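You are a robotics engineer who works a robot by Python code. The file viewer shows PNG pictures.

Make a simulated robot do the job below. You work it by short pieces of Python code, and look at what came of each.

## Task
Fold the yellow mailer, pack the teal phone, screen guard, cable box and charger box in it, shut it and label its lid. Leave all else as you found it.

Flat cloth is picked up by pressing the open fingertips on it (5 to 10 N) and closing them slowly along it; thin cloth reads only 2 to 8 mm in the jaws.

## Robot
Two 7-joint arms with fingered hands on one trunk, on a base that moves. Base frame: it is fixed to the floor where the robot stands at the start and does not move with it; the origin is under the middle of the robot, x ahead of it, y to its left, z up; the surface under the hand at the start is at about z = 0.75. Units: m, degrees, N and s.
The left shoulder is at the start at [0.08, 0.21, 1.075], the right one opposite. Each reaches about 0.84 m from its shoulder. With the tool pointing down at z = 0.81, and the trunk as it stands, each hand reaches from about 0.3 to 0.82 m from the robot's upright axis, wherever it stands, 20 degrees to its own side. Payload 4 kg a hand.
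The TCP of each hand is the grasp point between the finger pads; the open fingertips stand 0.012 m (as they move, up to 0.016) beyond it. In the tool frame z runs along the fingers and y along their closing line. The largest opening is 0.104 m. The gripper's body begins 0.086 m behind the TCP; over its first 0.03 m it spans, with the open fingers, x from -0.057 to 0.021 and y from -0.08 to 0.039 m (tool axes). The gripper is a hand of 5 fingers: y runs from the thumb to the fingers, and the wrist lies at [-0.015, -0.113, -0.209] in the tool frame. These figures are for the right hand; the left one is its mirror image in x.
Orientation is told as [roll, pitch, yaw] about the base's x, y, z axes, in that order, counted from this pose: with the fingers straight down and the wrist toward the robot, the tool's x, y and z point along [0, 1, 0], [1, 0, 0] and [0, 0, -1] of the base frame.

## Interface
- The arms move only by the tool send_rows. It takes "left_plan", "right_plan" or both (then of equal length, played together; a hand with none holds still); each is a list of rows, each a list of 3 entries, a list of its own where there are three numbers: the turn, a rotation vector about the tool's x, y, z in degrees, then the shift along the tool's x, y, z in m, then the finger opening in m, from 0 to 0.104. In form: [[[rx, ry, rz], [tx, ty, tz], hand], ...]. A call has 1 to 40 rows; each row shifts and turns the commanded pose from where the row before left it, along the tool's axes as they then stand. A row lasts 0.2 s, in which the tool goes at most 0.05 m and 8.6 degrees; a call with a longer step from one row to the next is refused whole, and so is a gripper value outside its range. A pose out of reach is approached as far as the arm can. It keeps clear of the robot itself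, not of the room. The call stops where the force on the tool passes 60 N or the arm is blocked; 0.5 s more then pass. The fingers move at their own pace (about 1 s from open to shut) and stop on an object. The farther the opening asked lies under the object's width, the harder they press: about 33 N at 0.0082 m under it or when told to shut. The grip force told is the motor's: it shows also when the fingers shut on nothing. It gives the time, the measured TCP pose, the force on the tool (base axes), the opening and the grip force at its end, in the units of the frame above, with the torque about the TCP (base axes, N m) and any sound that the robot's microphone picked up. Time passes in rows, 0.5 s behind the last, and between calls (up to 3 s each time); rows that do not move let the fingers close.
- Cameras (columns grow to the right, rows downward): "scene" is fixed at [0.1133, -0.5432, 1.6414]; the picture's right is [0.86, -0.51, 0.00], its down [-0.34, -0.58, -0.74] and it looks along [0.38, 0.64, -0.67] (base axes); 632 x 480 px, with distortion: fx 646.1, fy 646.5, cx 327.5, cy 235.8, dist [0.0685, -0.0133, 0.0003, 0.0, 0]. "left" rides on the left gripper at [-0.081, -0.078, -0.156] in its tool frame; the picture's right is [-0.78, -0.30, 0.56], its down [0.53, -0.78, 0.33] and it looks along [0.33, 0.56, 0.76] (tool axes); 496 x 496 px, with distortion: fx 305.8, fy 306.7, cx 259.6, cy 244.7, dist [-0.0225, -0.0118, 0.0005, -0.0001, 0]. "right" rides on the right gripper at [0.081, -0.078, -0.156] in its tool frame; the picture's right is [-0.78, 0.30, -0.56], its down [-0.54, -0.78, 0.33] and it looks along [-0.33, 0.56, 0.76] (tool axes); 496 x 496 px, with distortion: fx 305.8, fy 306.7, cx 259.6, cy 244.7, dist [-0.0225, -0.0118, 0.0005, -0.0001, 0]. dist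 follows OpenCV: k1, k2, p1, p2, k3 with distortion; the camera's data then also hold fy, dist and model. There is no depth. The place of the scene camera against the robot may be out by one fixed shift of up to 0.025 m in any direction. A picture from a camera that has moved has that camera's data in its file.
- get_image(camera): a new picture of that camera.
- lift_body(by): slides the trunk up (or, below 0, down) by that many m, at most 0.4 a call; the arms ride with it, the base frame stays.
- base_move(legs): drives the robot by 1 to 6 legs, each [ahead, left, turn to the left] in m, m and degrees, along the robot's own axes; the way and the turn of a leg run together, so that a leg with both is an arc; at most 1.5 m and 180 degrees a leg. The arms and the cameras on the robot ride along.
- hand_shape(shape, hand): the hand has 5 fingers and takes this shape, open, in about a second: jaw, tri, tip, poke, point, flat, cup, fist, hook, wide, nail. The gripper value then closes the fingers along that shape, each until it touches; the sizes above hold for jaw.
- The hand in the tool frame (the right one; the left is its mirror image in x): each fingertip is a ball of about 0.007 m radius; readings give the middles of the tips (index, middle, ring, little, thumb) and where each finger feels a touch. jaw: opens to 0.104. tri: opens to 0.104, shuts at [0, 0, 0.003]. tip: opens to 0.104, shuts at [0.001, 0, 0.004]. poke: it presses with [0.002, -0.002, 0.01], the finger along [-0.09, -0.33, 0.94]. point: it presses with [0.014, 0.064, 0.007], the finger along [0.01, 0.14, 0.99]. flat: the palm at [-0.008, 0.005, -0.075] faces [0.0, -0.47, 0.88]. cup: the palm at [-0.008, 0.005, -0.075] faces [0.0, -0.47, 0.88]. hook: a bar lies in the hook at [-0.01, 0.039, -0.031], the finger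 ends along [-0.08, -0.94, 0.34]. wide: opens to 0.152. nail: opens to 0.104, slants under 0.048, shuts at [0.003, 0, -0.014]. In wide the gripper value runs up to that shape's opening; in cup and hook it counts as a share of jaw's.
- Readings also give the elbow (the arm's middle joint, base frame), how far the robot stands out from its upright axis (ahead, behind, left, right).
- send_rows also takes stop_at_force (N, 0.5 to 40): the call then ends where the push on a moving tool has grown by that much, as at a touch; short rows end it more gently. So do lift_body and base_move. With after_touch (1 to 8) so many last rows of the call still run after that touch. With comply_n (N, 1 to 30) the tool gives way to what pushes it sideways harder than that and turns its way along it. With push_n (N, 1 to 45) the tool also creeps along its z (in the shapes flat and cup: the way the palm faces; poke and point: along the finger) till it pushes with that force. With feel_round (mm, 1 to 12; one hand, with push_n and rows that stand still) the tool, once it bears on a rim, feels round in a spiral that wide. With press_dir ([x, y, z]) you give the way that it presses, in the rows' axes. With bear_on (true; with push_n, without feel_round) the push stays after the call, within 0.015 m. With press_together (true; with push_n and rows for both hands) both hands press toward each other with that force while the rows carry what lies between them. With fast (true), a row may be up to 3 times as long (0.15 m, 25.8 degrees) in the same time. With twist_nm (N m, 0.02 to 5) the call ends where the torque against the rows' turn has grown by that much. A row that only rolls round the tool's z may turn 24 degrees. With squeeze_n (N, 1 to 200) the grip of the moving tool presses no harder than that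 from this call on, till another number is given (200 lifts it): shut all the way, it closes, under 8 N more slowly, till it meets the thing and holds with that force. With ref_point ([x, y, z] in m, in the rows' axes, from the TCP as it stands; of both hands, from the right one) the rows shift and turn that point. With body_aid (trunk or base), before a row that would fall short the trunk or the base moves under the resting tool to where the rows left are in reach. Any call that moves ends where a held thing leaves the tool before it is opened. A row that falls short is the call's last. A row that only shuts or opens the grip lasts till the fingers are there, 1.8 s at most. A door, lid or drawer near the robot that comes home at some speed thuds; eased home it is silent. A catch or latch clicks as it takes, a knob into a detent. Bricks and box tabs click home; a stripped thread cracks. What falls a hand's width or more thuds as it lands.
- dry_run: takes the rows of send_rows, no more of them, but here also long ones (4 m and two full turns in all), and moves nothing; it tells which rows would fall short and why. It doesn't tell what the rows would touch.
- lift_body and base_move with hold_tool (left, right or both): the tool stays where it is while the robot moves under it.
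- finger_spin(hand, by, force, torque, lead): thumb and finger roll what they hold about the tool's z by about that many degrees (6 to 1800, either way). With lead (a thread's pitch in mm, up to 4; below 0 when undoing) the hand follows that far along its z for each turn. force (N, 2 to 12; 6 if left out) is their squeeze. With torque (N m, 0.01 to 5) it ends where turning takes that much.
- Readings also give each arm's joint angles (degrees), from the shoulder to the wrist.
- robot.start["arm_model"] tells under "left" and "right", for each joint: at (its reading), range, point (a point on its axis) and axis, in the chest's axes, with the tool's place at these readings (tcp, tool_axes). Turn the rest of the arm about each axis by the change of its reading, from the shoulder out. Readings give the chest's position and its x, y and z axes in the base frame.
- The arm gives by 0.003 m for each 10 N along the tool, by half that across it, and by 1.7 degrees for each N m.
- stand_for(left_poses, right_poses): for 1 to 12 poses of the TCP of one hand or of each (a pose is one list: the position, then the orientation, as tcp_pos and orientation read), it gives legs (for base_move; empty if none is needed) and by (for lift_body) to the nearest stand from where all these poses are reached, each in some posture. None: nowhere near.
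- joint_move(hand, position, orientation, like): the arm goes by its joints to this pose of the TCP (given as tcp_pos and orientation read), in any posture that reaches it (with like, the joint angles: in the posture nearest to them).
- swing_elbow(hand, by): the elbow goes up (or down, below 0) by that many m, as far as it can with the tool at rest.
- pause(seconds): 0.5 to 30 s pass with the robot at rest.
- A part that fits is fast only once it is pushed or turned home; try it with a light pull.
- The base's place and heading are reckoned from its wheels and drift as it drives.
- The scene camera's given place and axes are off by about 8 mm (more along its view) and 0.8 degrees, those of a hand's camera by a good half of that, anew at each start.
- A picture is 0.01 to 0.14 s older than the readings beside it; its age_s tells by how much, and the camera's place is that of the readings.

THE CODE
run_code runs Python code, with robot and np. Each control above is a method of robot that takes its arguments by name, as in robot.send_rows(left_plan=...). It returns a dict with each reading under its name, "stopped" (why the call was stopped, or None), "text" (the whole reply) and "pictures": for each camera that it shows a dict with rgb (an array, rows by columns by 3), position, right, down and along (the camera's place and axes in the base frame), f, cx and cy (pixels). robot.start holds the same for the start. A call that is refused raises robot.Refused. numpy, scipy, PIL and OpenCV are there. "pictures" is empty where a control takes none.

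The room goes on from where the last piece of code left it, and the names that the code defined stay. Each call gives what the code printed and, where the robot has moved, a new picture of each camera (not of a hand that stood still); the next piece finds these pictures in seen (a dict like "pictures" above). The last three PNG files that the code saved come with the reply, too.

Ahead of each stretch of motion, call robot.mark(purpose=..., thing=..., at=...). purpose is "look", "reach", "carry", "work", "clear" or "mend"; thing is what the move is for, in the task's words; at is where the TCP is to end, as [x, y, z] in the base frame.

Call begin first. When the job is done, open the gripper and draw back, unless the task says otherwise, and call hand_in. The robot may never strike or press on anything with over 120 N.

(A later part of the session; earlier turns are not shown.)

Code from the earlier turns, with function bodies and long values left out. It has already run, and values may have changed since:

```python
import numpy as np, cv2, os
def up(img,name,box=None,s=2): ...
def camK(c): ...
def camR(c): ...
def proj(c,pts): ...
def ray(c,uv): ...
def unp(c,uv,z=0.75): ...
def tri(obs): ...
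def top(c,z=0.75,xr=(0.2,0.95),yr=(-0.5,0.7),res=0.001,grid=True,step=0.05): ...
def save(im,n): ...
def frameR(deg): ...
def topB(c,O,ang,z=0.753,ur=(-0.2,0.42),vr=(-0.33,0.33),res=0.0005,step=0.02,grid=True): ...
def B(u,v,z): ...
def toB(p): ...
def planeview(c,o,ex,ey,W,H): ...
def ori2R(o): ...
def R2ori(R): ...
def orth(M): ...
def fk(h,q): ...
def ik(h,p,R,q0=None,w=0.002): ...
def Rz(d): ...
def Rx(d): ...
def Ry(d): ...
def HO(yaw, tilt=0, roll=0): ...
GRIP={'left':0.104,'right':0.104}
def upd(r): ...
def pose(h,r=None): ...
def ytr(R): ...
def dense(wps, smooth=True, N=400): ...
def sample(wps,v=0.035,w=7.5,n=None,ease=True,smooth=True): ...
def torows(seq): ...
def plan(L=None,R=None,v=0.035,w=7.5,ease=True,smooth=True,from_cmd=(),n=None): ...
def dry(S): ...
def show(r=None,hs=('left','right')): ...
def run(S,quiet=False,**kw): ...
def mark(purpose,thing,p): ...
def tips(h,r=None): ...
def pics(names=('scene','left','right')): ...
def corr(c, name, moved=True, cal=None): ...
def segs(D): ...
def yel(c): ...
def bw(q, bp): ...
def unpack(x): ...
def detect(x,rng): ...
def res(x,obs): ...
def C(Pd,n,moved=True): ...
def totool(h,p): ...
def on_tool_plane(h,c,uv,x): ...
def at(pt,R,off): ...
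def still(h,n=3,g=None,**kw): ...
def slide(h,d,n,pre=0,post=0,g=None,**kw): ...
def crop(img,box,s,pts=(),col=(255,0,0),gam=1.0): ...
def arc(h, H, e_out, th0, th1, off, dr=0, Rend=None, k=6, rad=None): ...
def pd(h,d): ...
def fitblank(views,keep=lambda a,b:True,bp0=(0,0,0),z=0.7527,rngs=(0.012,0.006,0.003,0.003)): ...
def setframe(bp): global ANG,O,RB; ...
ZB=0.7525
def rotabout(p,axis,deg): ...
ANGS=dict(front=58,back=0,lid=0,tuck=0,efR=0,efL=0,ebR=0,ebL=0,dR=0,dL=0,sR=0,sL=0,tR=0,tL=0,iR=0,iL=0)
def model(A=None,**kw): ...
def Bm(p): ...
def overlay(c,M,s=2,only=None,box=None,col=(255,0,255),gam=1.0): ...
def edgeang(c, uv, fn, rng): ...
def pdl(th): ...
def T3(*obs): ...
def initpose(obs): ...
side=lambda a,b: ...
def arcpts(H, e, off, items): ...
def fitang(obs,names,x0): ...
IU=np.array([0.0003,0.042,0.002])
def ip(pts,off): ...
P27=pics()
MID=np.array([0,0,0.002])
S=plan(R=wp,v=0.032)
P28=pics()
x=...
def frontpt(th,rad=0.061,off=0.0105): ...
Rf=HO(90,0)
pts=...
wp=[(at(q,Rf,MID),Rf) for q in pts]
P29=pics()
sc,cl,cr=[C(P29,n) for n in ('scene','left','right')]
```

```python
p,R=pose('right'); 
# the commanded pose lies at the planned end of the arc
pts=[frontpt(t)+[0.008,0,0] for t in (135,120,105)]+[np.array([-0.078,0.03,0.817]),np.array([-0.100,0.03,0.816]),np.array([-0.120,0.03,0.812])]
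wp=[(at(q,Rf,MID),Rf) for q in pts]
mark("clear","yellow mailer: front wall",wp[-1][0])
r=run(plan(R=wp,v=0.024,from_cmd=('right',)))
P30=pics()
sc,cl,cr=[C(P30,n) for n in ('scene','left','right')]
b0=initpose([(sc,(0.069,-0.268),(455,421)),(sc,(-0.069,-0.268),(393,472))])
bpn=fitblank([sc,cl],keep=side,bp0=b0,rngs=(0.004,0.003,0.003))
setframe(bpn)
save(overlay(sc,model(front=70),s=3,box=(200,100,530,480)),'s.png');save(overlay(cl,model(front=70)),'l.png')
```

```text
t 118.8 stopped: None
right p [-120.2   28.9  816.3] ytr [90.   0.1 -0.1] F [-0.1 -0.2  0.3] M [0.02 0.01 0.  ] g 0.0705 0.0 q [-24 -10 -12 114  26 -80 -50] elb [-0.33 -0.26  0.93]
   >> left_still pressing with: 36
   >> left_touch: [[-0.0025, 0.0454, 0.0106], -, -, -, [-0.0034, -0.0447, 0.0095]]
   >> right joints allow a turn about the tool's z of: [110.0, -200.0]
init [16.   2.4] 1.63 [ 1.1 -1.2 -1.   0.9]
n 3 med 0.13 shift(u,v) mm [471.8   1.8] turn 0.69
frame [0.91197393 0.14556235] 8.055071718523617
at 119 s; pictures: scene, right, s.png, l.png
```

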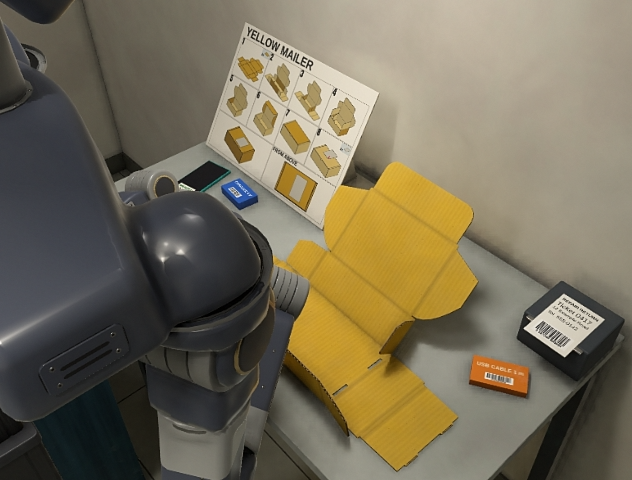

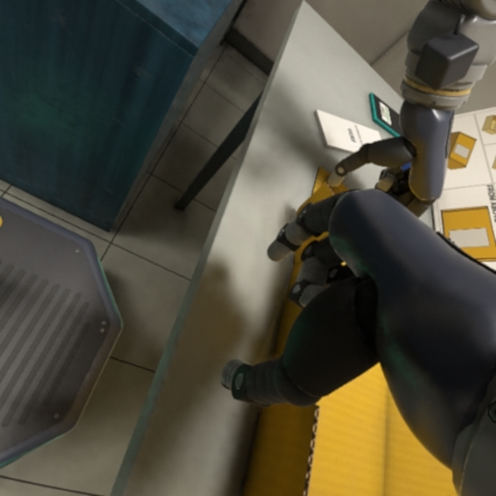

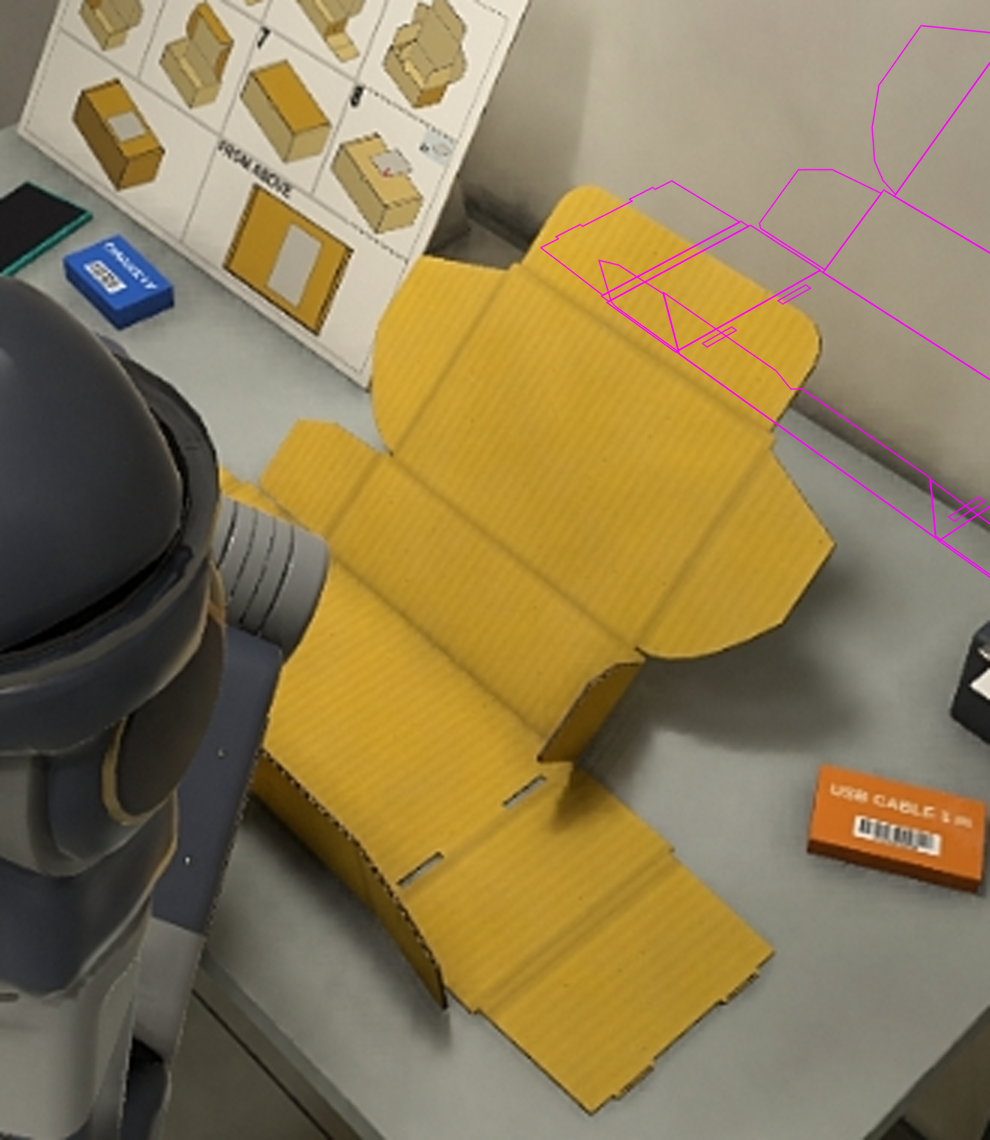

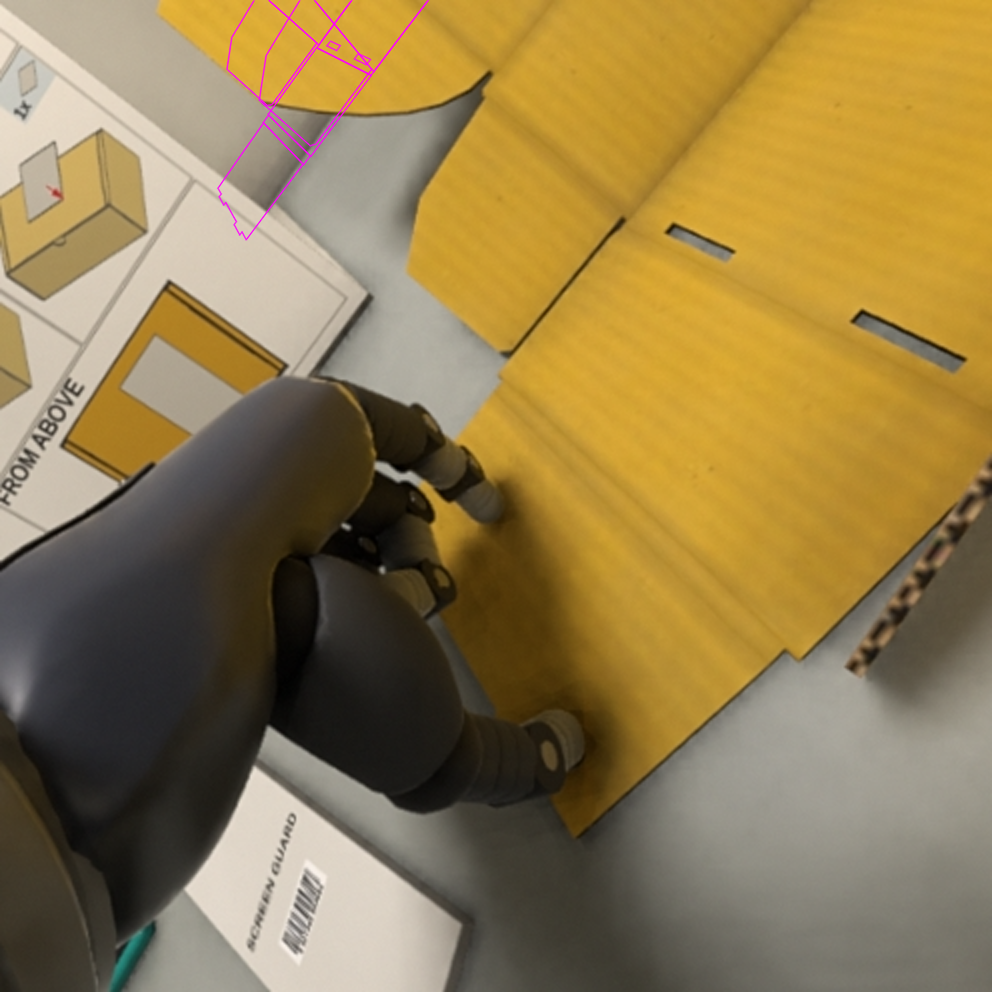

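```python
O=np.array([0.44430653,0.08328267]); ANG=7.364811630607928; RB=frameR(ANG)
b0=initpose([(sc,(0.069,-0.268),(457.5,416.5)),(sc,(-0.069,-0.268),(397,470.5)),(cl,(-0.0535,0.108),(482,179)),(cl,(0.0535,0.108),(337,112.5)),(cl,(-0.069,0.268),(289,418))])
bpn=fitblank([sc,cl],keep=side,bp0=b0,rngs=(0.003,0.003))
if np.linalg.norm(bpn[:2]-b0[:2])<0.005: setframe(bpn)
x=fitang([(sc,'ebL',3,(298.5,240.5)),(sc,'dR',5,(478,281.5)),(sc,'dL',5,(341,186)),(sc,'ebR',1,(380,353))],['back','lid','ebR'],[45,0,90])
ANGS['back'],ANGS['lid'],ANGS['ebR']=x
e=edgeang(cr,(313,450),lambda a:model(front=a)['front'][5:7],(50,120)); print(e); ANGS['front']=e[1]
save(overlay(sc,model(efR=-15,efL=-15),s=3,box=(200,100,530,480)),'s.png');save(overlay(cl,model(efR=-15,efL=-15)),'l.png');save(overlay(cr,model(efR=-15,efL=-15)),'r.png')
```

```text
init [14.6  1.1] 3.32 [ 1.   0.6 -0.3  1.3 -0.7 -2.   0.1 -0.6 -1.2  2.3]
n 50 med 0.32 shift(u,v) mm [15.   1.5] turn 3.3
frame [0.45901872 0.08665726] 10.663412244571118
{'back': np.float64(41.3), 'lid': np.float64(4.7), 'ebR': np.float64(81.2)} [ 0.8 -0.8  1.1 -0.3 -0.3 -1.  -0.   0. ]
(np.float64(0.47138569284625864), np.float64(84.5))
at 119 s; pictures: s.png, l.png, r.png
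```

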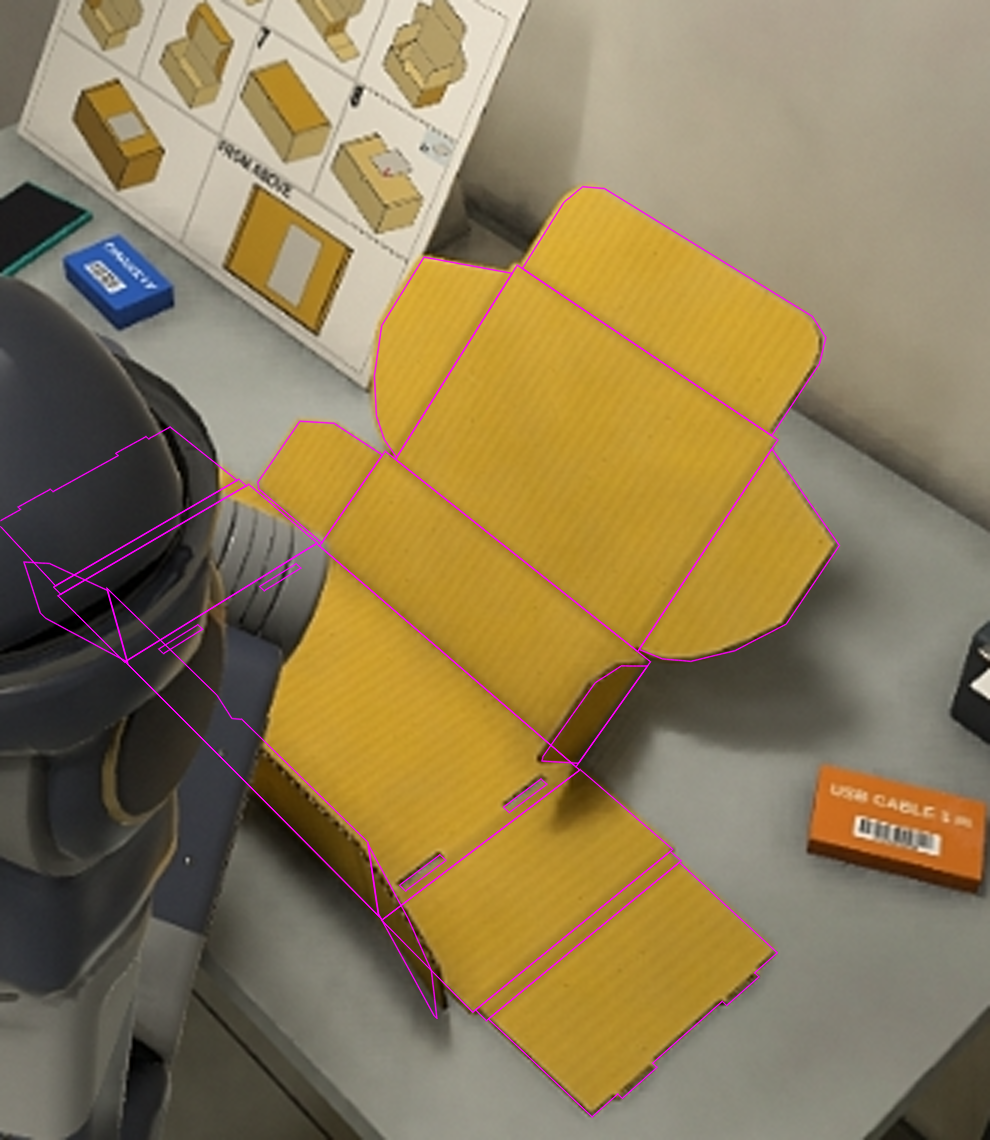

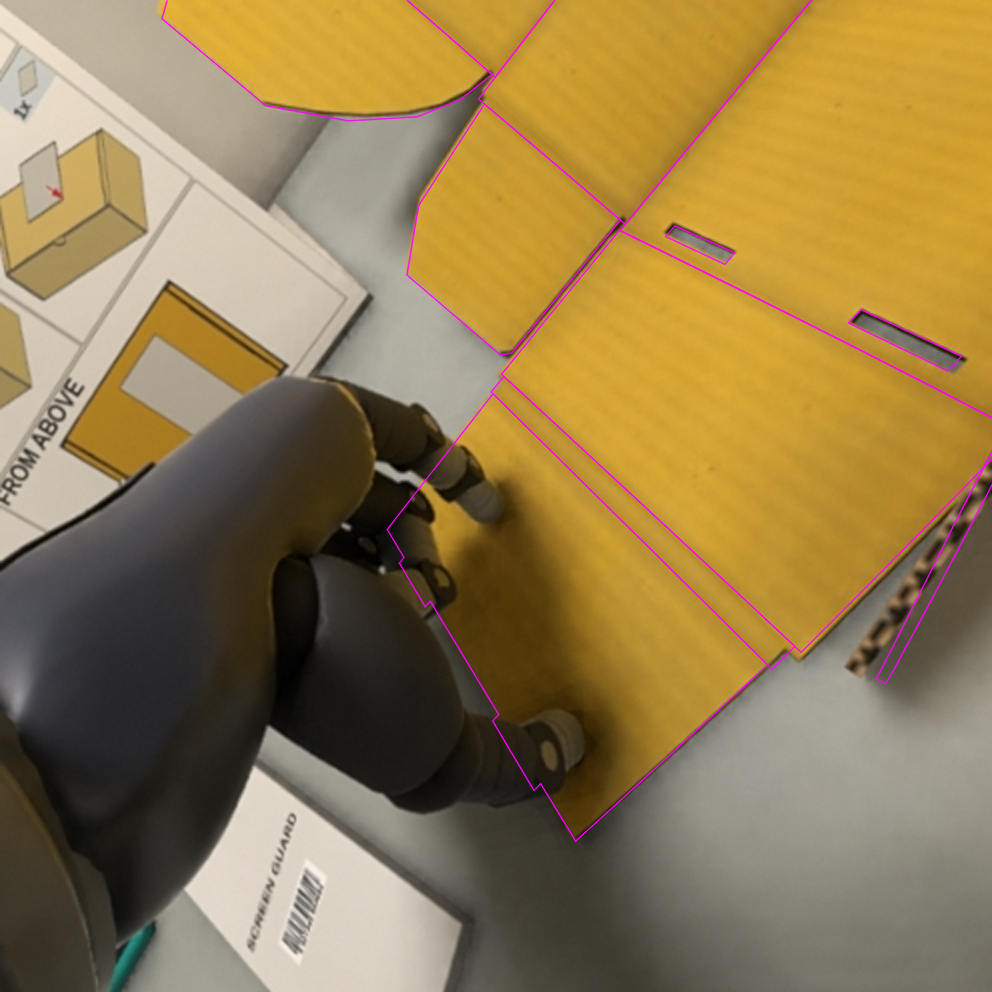

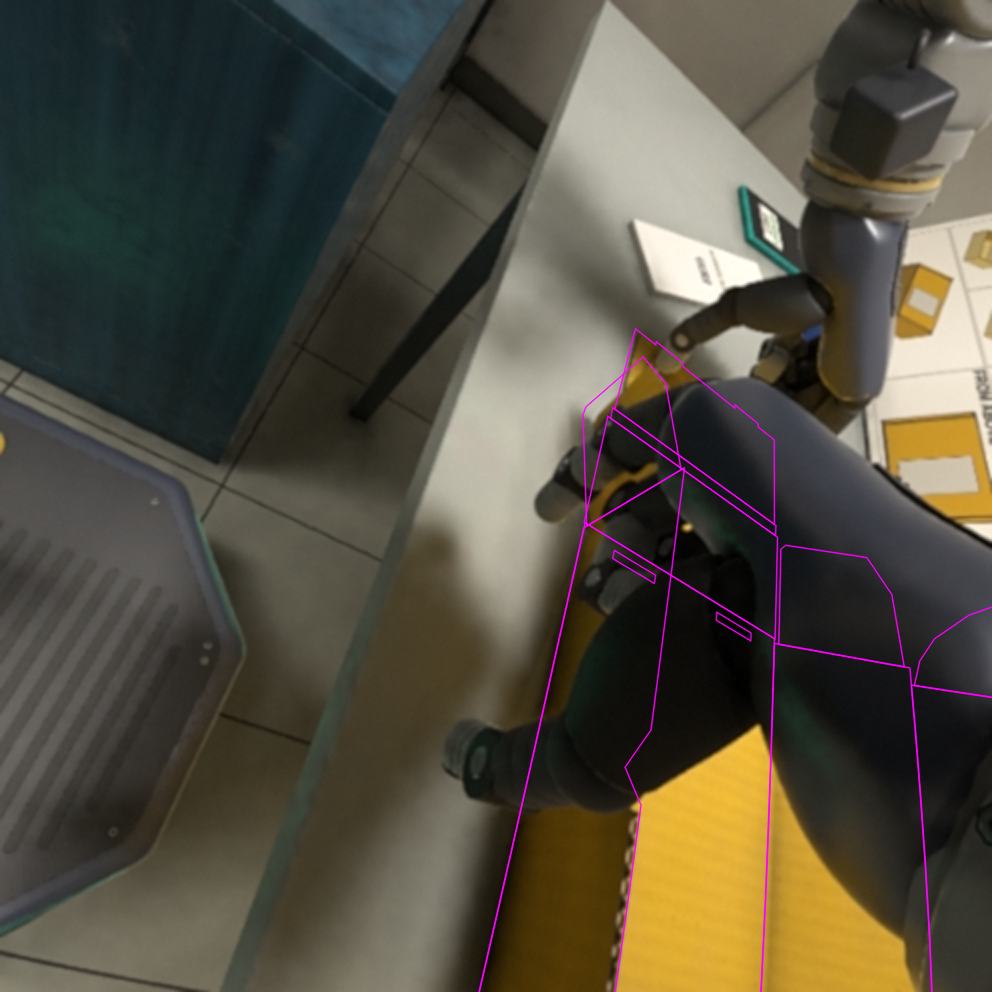

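```python
Re=HO(82,12)
wp=ip([(-135,-60,822,HO(87,4)),(-128,-160,812,HO(84,10)),(-116,-174,787,Re)],IU)
mark("reach","yellow mailer: right front ear",wp[-1][0])
r=run(plan(R=wp,v=0.035))
P31=pics(('scene','right'))
wp=ip([(-90,-173,786,Re),(-60,-170,786,Re),(-36,-155,786,Re),(-21,-128,786,Re),(-23,-100,786,Re),(-35,-79,786,Re),(-49,-69,786,Re)],IU)
mark("work","yellow mailer: right front ear",wp[-1][0])
r=run(plan(R=wp,v=0.018))
P32=pics()
sc,cl,cr=[C(P32,n) for n in ('scene','left','right')]
save(overlay(C(P31,'right'),model(efR=-11,efL=-11)),'a.png');save(overlay(cr,model(efR=155,efL=-11)),'r.png')
```

```text
t 121.7 stopped: None
right p [-119.8 -216.5  778.9] ytr [82.  11.9 -0.2] F [-0.4  0.2  0. ] M [ 0.03  0.   -0.04] g 0.0705 0.0 q [  -3  -13   39  101   54 -110 -107] elb [-0.37 -0.2   0.93]
   >> left_still pressing with: 36
   >> left_touch: [[-0.0025, 0.0444, 0.0099], -, -, -, [-0.0026, -0.0443, 0.0094]]
   >> right joints allow a turn about the tool's z of: [60.0, -10.0]
t 124.7 stopped: None
right p [ -54.  -109.3  780.6] ytr [82.  12.2  0.4] F [ 0.6 -1.1  0.5] M [0.03 0.01 0.04] g 0.0701 0.3 q [-16  -9  26 100  53 -92 -89] elb [-0.35 -0.22  0.93]
   >> left_still pressing with: 36
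   >> left_touch: [[-0.0032, 0.0447, 0.0103], -, -, -, [-0.0016, -0.0456, 0.0095]]
   >> right_touch: [[0.0057, 0.0436, 0.0038], -, -, -, -]
   >> right joints allow a turn about the tool's z of: [100.0, -40.0]
at 125 s; pictures: scene, right, a.png, r.png
```

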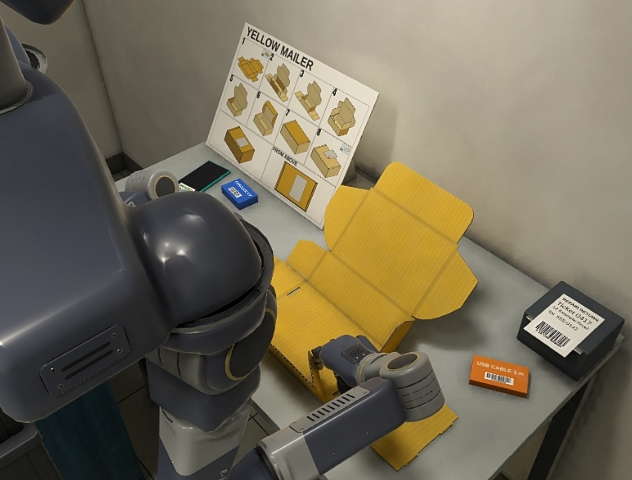

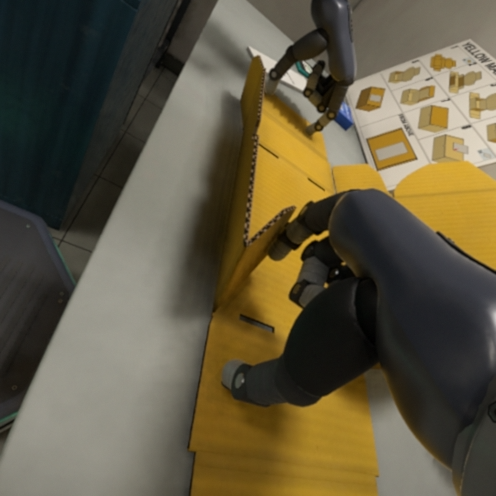

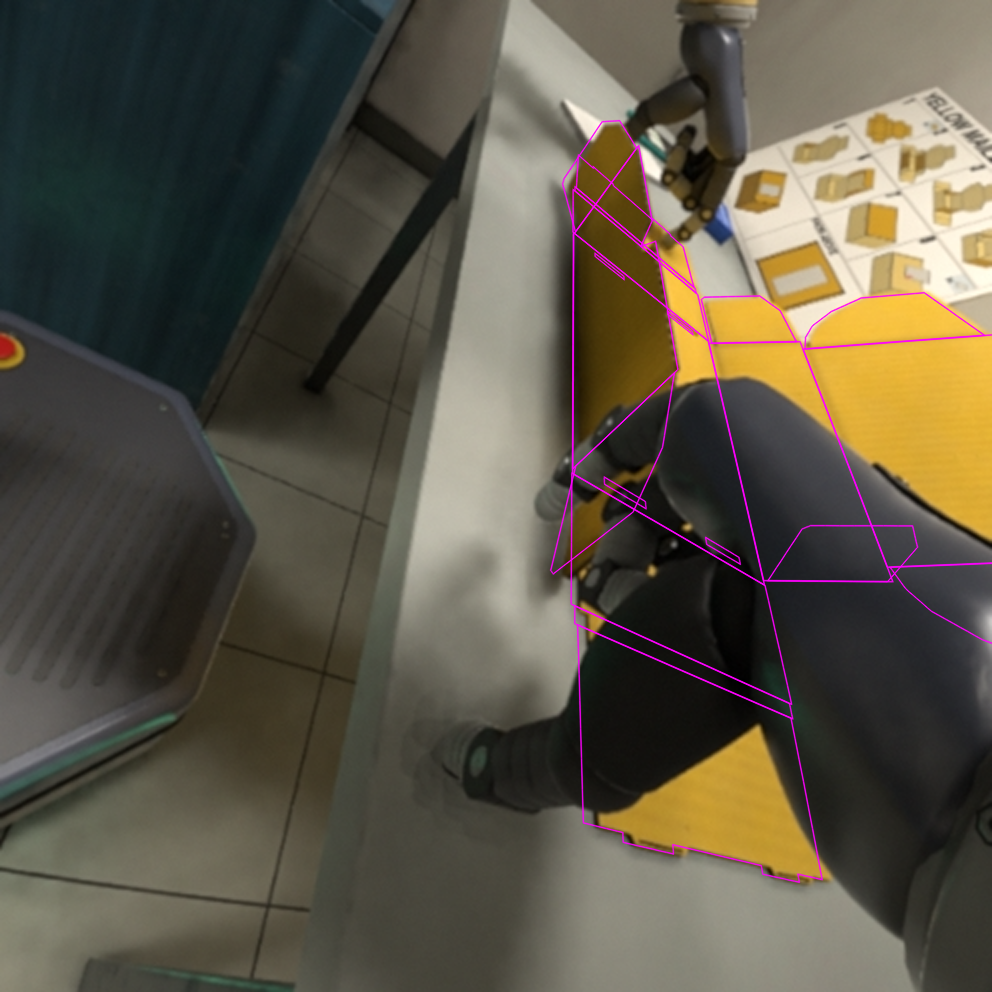

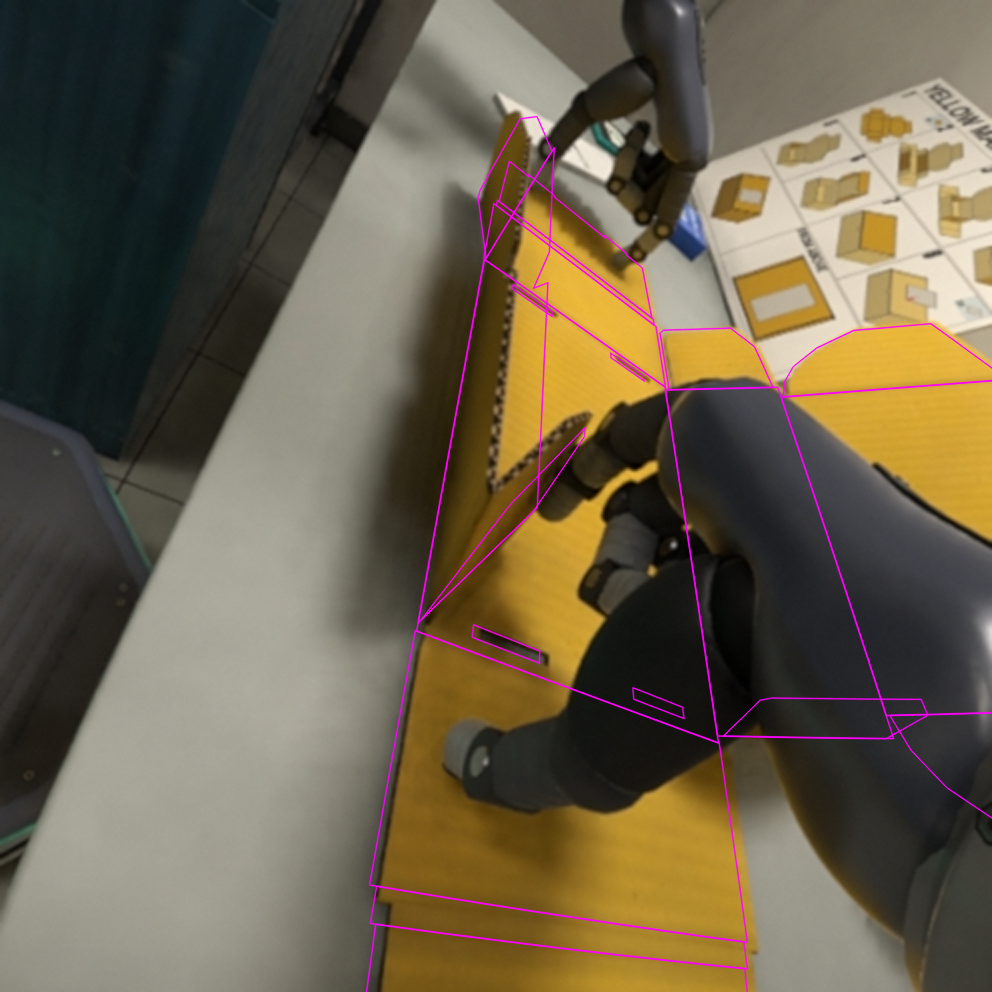

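```python
Re=HO(82,4)
r=run(plan(R=ip([(-50,-67,776,HO(82,7)),(-58,-64,771,Re)],IU),v=0.008))
P33=pics(('right',))
wp=ip([(-40,-78,774,Re),(-20,-105,778,Re),(-18,-140,782,Re),(-18,-165,790,Re)],IU)
mark("clear","yellow mailer: right front ear",wp[-1][0])
r=run(plan(R=wp,v=0.028))
P34=pics()
sc,cl,cr=[C(P34,n) for n in ('scene','left','right')]
save(overlay(C(P33,'right'),model(efR=160,front=78,efL=-11)),'a.png');save(overlay(cr,model(efR=85,efL=-11,front=80)),'r.png')
```

```text
t 125.9 stopped: None
right p [ -63.4 -105.   770.4] ytr [81.9  3.8  0.1] F [ 0.6 -0.4  0.5] M [ 0.04  0.   -0.05] g 0.0705 0.0 q [-19 -11  21 104  44 -88 -82] elb [-0.36 -0.23  0.93]
   >> left_still pressing with: 36
   >> left_touch: [[-0.0033, 0.0453, 0.01], -, -, -, [-0.0037, -0.0451, 0.0105]]
   >> right_touch: [[0.0055, 0.0417, 0.0046], -, -, -, -]
   >> right joints allow a turn about the tool's z of: [100.0, -40.0]
t 127.5 stopped: None
right p [ -22.3 -207.4  787.5] ytr [81.9  4.  -0.4] F [0.3 0.7 0.2] M [ 0.01 -0.01  0.02] g 0.0704 0.1 q [  -6    4   35   95   38 -109  -99] elb [-0.29 -0.2   0.92]
   >> left_still pressing with: 36
   >> left_touch: [[-0.0033, 0.0451, 0.0098], -, -, -, [-0.0025, -0.0449, 0.0108]]
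   >> right joints allow a turn about the tool's z of: [170.0, -10.0]
at 128 s; pictures: scene, right, a.png, r.png
```

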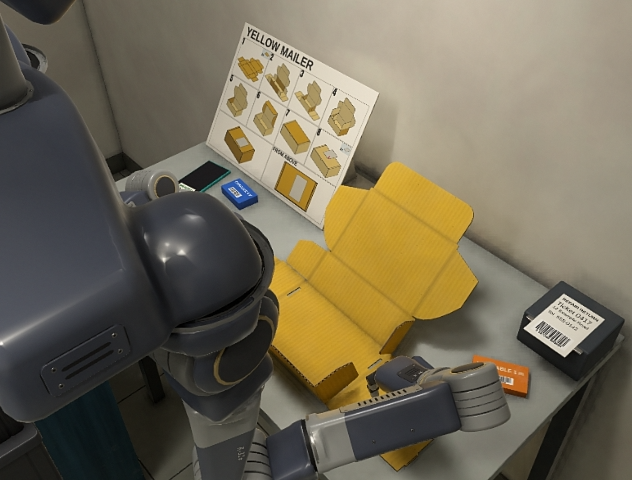

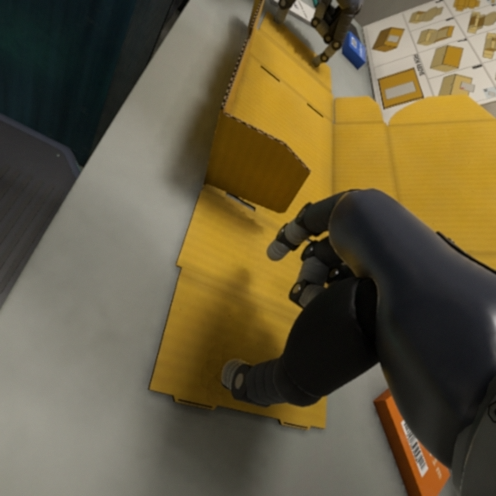

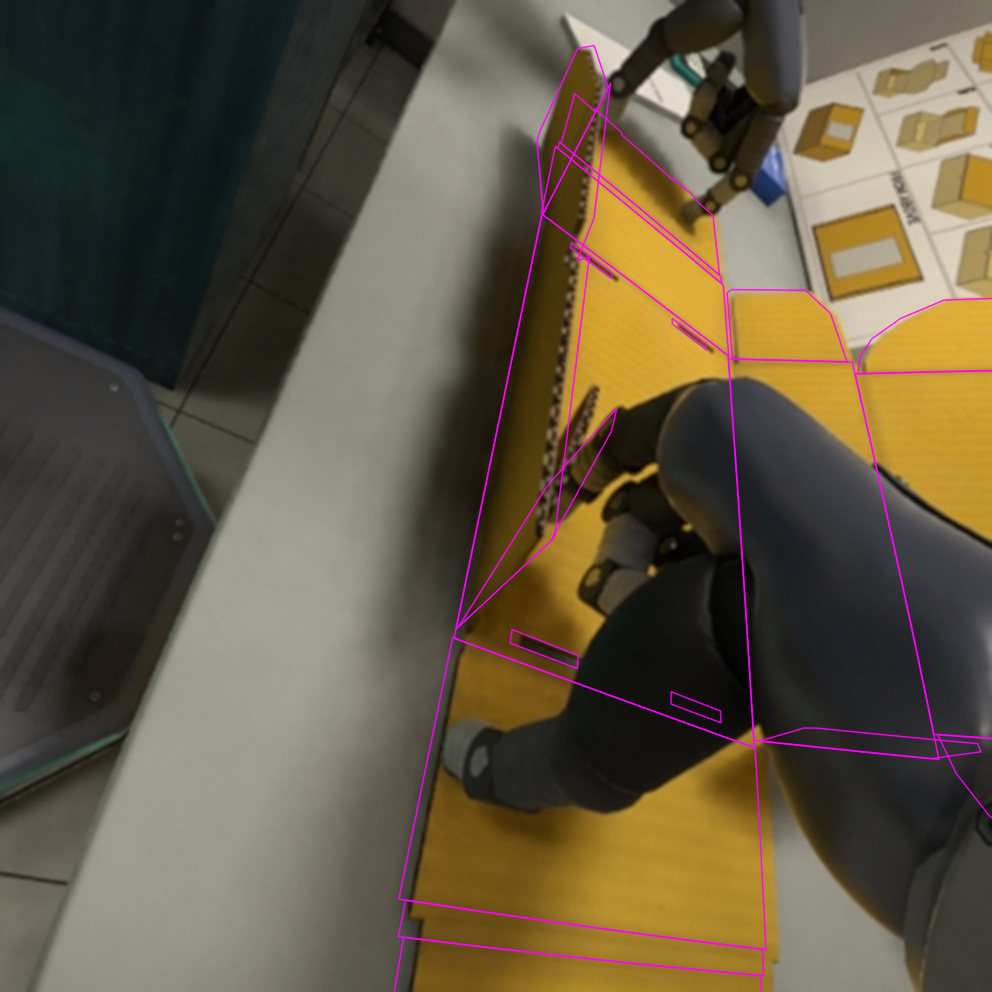

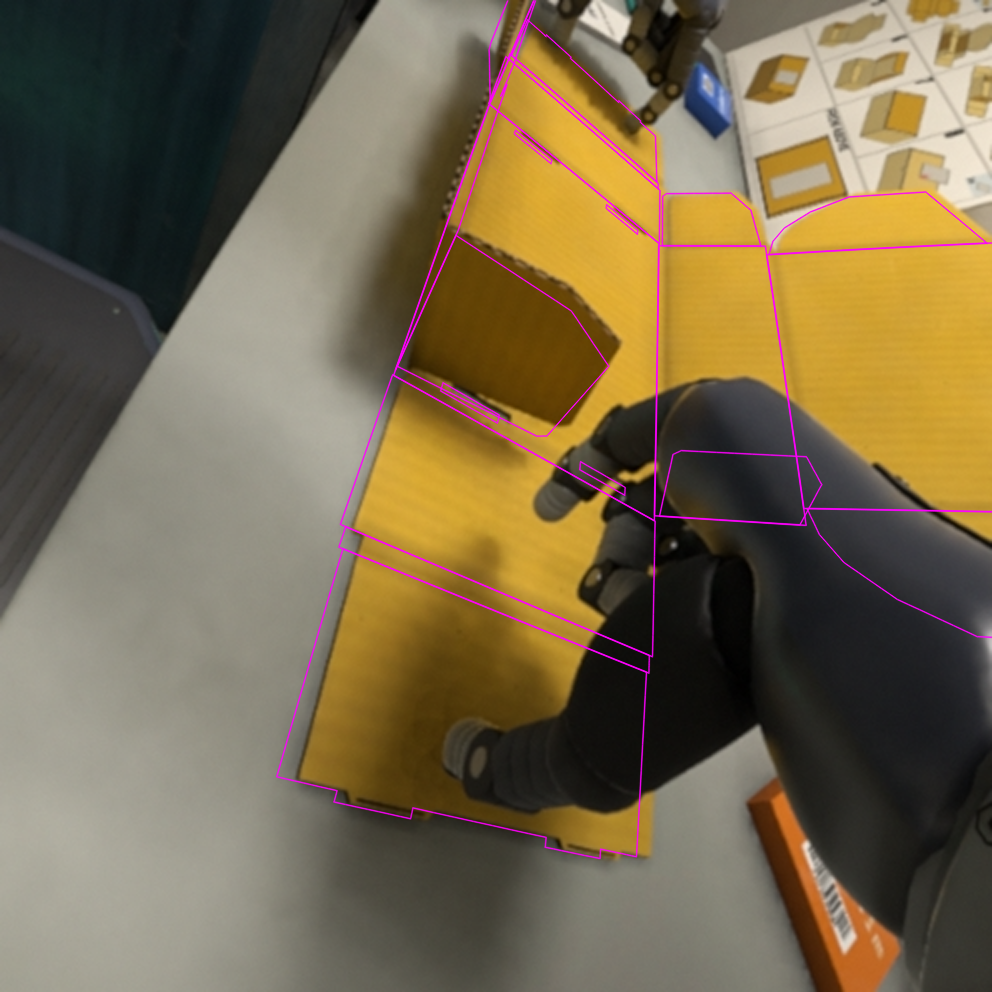

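```python
b0=initpose([(sc,(0.069,-0.268),(458.5,415.5)),(cr,(-0.069,-0.268),(149.5,388.5)),(cr,(0.069,-0.268),(325.5,428))])
bpn=fitblank([sc,cl,cr],keep=side,bp0=b0,rngs=(0.003,0.003))
if np.linalg.norm(bpn[:2]-b0[:2])<0.005: setframe(bpn)
x=fitang([(cr,'efR',3,(310,171)),(cr,'efR',4,(284,142)),(cr,'efR',5,(222,112))],['front','efR'],[75,90]); ANGS['front'],ANGS['efR']=x
x=fitang([(sc,'ebL',3,(298.5,240.5)),(sc,'dR',5,(478,281)),(sc,'dL',5,(341,186)),(sc,'ebR',1,(380,352.5))],['back','lid','ebR'],[45,0,90]); ANGS['back'],ANGS['lid'],ANGS['ebR']=x
ANGS['efL']=-11
def earpt(side_,wall,eps,d,h,n=0.0):
    # side_: 'bR','bL','fR','fL'; n: offset along the ear's outer normal
    su=1 if side_[0]=='b' else -1; sv=1 if side_[1]=='L' else -1
    t=np.radians(wall); e=np.radians(eps)
    along=np.array([su*np.cos(t),0,np.sin(t)]); nin=np.array([-su*np.sin(t),0,np.cos(t)]); out=np.array([0,sv,0.])
    dirn=np.cos(e)*out+np.sin(e)*nin; nout=np.sin(e)*out-np.cos(e)*nin
    return np.array([su*0.0745,sv*0.115,ZB])+along*h+dirn*d+nout*n
PJ=np.array([0,0,0.003])
g0=earpt('bR',ANGS['back'],ANGS['ebR'],0.057,0.032,0.001); print(g0)
mark("reach","yellow mailer: right back ear",g0)
r=upd(robot.hand_shape(shape='jaw',hand='right')); GRIP['right']=0.104
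Rg=HO(93,0,0)
S=plan(R=[((0.0,-0.20,0.84),HO(86,2),0.08),((0.05,-0.135,0.875),Rg,0.045),(at(g0,Rg,PJ)+[0,0,0.03],Rg,0.034),(at(g0,Rg,PJ),Rg,0.028)],v=0.03)
r=run(S); print(r['right_fingertips'])
P35=pics(('scene','right'))
save(overlay(C(P35,'right'),model()),'r.png')
```

```text
init [6.6 0.9] -0.0 [ 2.3 -1.4  0.   0.  -1.6 -0.4]
n 31 med 0.25 shift(u,v) mm [ 6.1 -0.1] turn -0.05
frame [0.46506816 0.08772817] 10.61819139797494
{'front': np.float64(72.0), 'efR': np.float64(89.5)} [-2.4 -1.7  0.   2.4 -1.3  4.2]
{'back': np.float64(46.1), 'lid': np.float64(0.1), 'ebR': np.float64(83.3)} [ 2.  -2.7  2.3 -2.2  0.5 -3.2 -0.3  0.4]
[ 0.05594765 -0.12266792  0.81471747]
t 131.7 stopped: None
right p [  52.9 -122.6  816.2] ytr [93.2  0.2  0.3] F [-0.6  0.2  0. ] M [ 0.03 -0.03  0.  ] g 0.0298 0.0 q [  11   21   -8   83   41 -104  -85] elb [-0.21 -0.23  0.93]
   >> left_still pressing with: 36
   >> left_touch: [[-0.0034, 0.0473, 0.01], -, -, -, [-0.0023, -0.0473, 0.0109]]
   >> right joints allow a turn about the tool's z of: [170.0, -130.0]
[[0.006, 0.021, 0.0039], [-0.0108, 0.0216, 0.0044], [-0.0272, 0.022, 0.0004], [-0.043, 0.0227, -0.0117], [-0.0001, -0.0218, 0.0021]]
at 132 s; pictures: scene, right, r.png
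```

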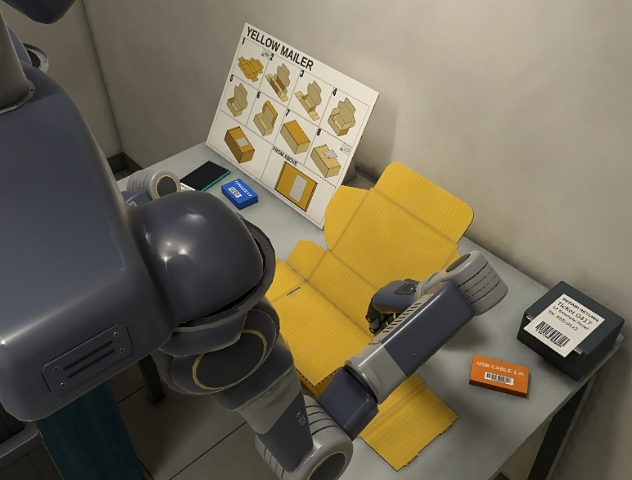

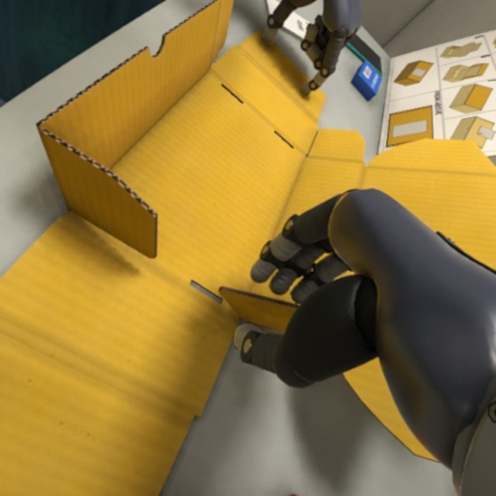

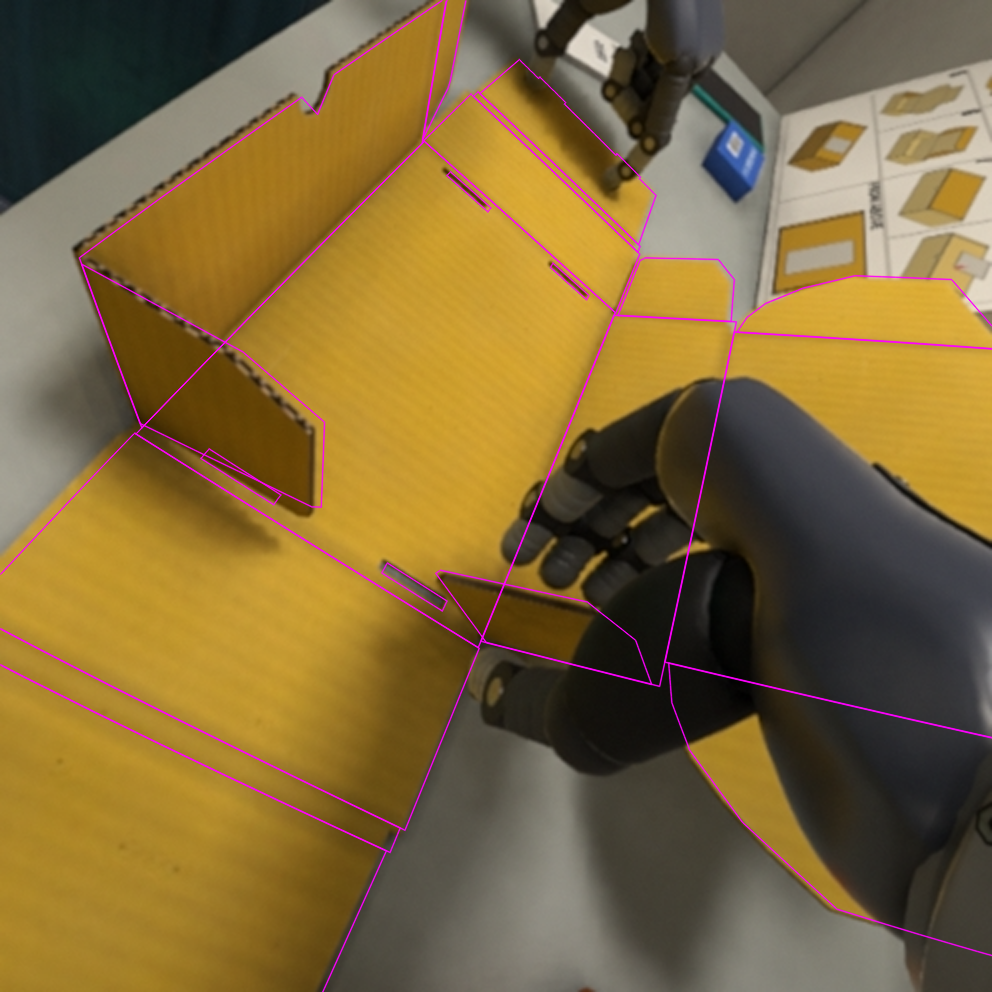

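```python
r=still('right',1,g=0.0,squeeze_n=5)
p,R=pose('right'); q=p+R@PJ; d=q-np.array([0.0745,0,ZB]); t=np.radians(ANGS['back'])
dd=-d[0]*np.sin(t)+d[2]*np.cos(t); hh=d[0]*np.cos(t)+d[2]*np.sin(t); print(dd,hh)
wp=[]
for wall,eps,yaw in ((55,85,92),(65,88,90),(75,91,88),(83,93,87),(89,94,86)):
    Rg=HO(yaw,0,0); wp.append((at(earpt('bR',wall,eps,dd,hh,0.001),Rg,PJ),Rg))
mark("work","yellow mailer: back wall upright",wp[-1][0])
r=run(plan(R=wp,v=0.012))
P36=pics()
sc,cl,cr=[C(P36,n) for n in ('scene','left','right')]
save(overlay(sc,model(back=89,ebR=94),s=3,box=(200,100,530,480)),'s.png');save(overlay(cl,model(back=89,ebR=94)),'l.png');save(overlay(cr,model(back=89,ebR=94)),'r.png')
```

```text
t 133.2 stopped: None
right p [  53.2 -121.3  817.9] ytr [93.4  0.2  0.2] F [0.6 0.3 0.4] M [-0.03 -0.03  0.11] g 0.0066 5.0 q [  10   21   -8   83   41 -104  -85] elb [-0.21 -0.23  0.94]
   >> left_mean force: [0.21, -0.42, 35.34]
   >> left_still pressing with: 36
   >> left_touch: [[-0.0036, 0.0472, 0.011], -, -, -, [-0.003, -0.0464, 0.0102]]
   >> right_mean force: [-0.07, 0.04, 0.19]
   >> right_touch: [-, -, [-0.0276, 0.0013, 0.0018], [-0.0412, -0.0005, -0.0088], [0.0011, -0.0076, 0.0016]]
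   >> right joints allow a turn about the tool's z of: [170.0, -130.0]
0.05861317167511627 0.030213177542410423
t 135.0 stopped: None
right p [  15.7 -110.8  791.6] ytr [86.6 -0.2 -0.5] F [-2.   3.9  6.9] M [-0.1  -0.22  0.37] g 0.0018 5.4 q [ 10  10  -8  91  38 -97 -82] elb [-0.27 -0.22  0.92]
   >> left_still pressing with: 36
   >> left_touch: [[-0.0035, 0.0475, 0.0097], -, -, -, [-0.0015, -0.0469, 0.0099]]
   >> right_touch: [[0.0048, -0.0044, 0.0032], [-0.012, -0.0031, 0.0037], [-0.0298, 0.0009, 0.0014], [-0.043, 0.0035, -0.0107], [0.0008, -0.0074, 0.0015]]
   >> right joints allow a turn about the tool's z of: [160.0, -150.0]
at 135 s; pictures: scene, right, s.png, l.png, r.png
```

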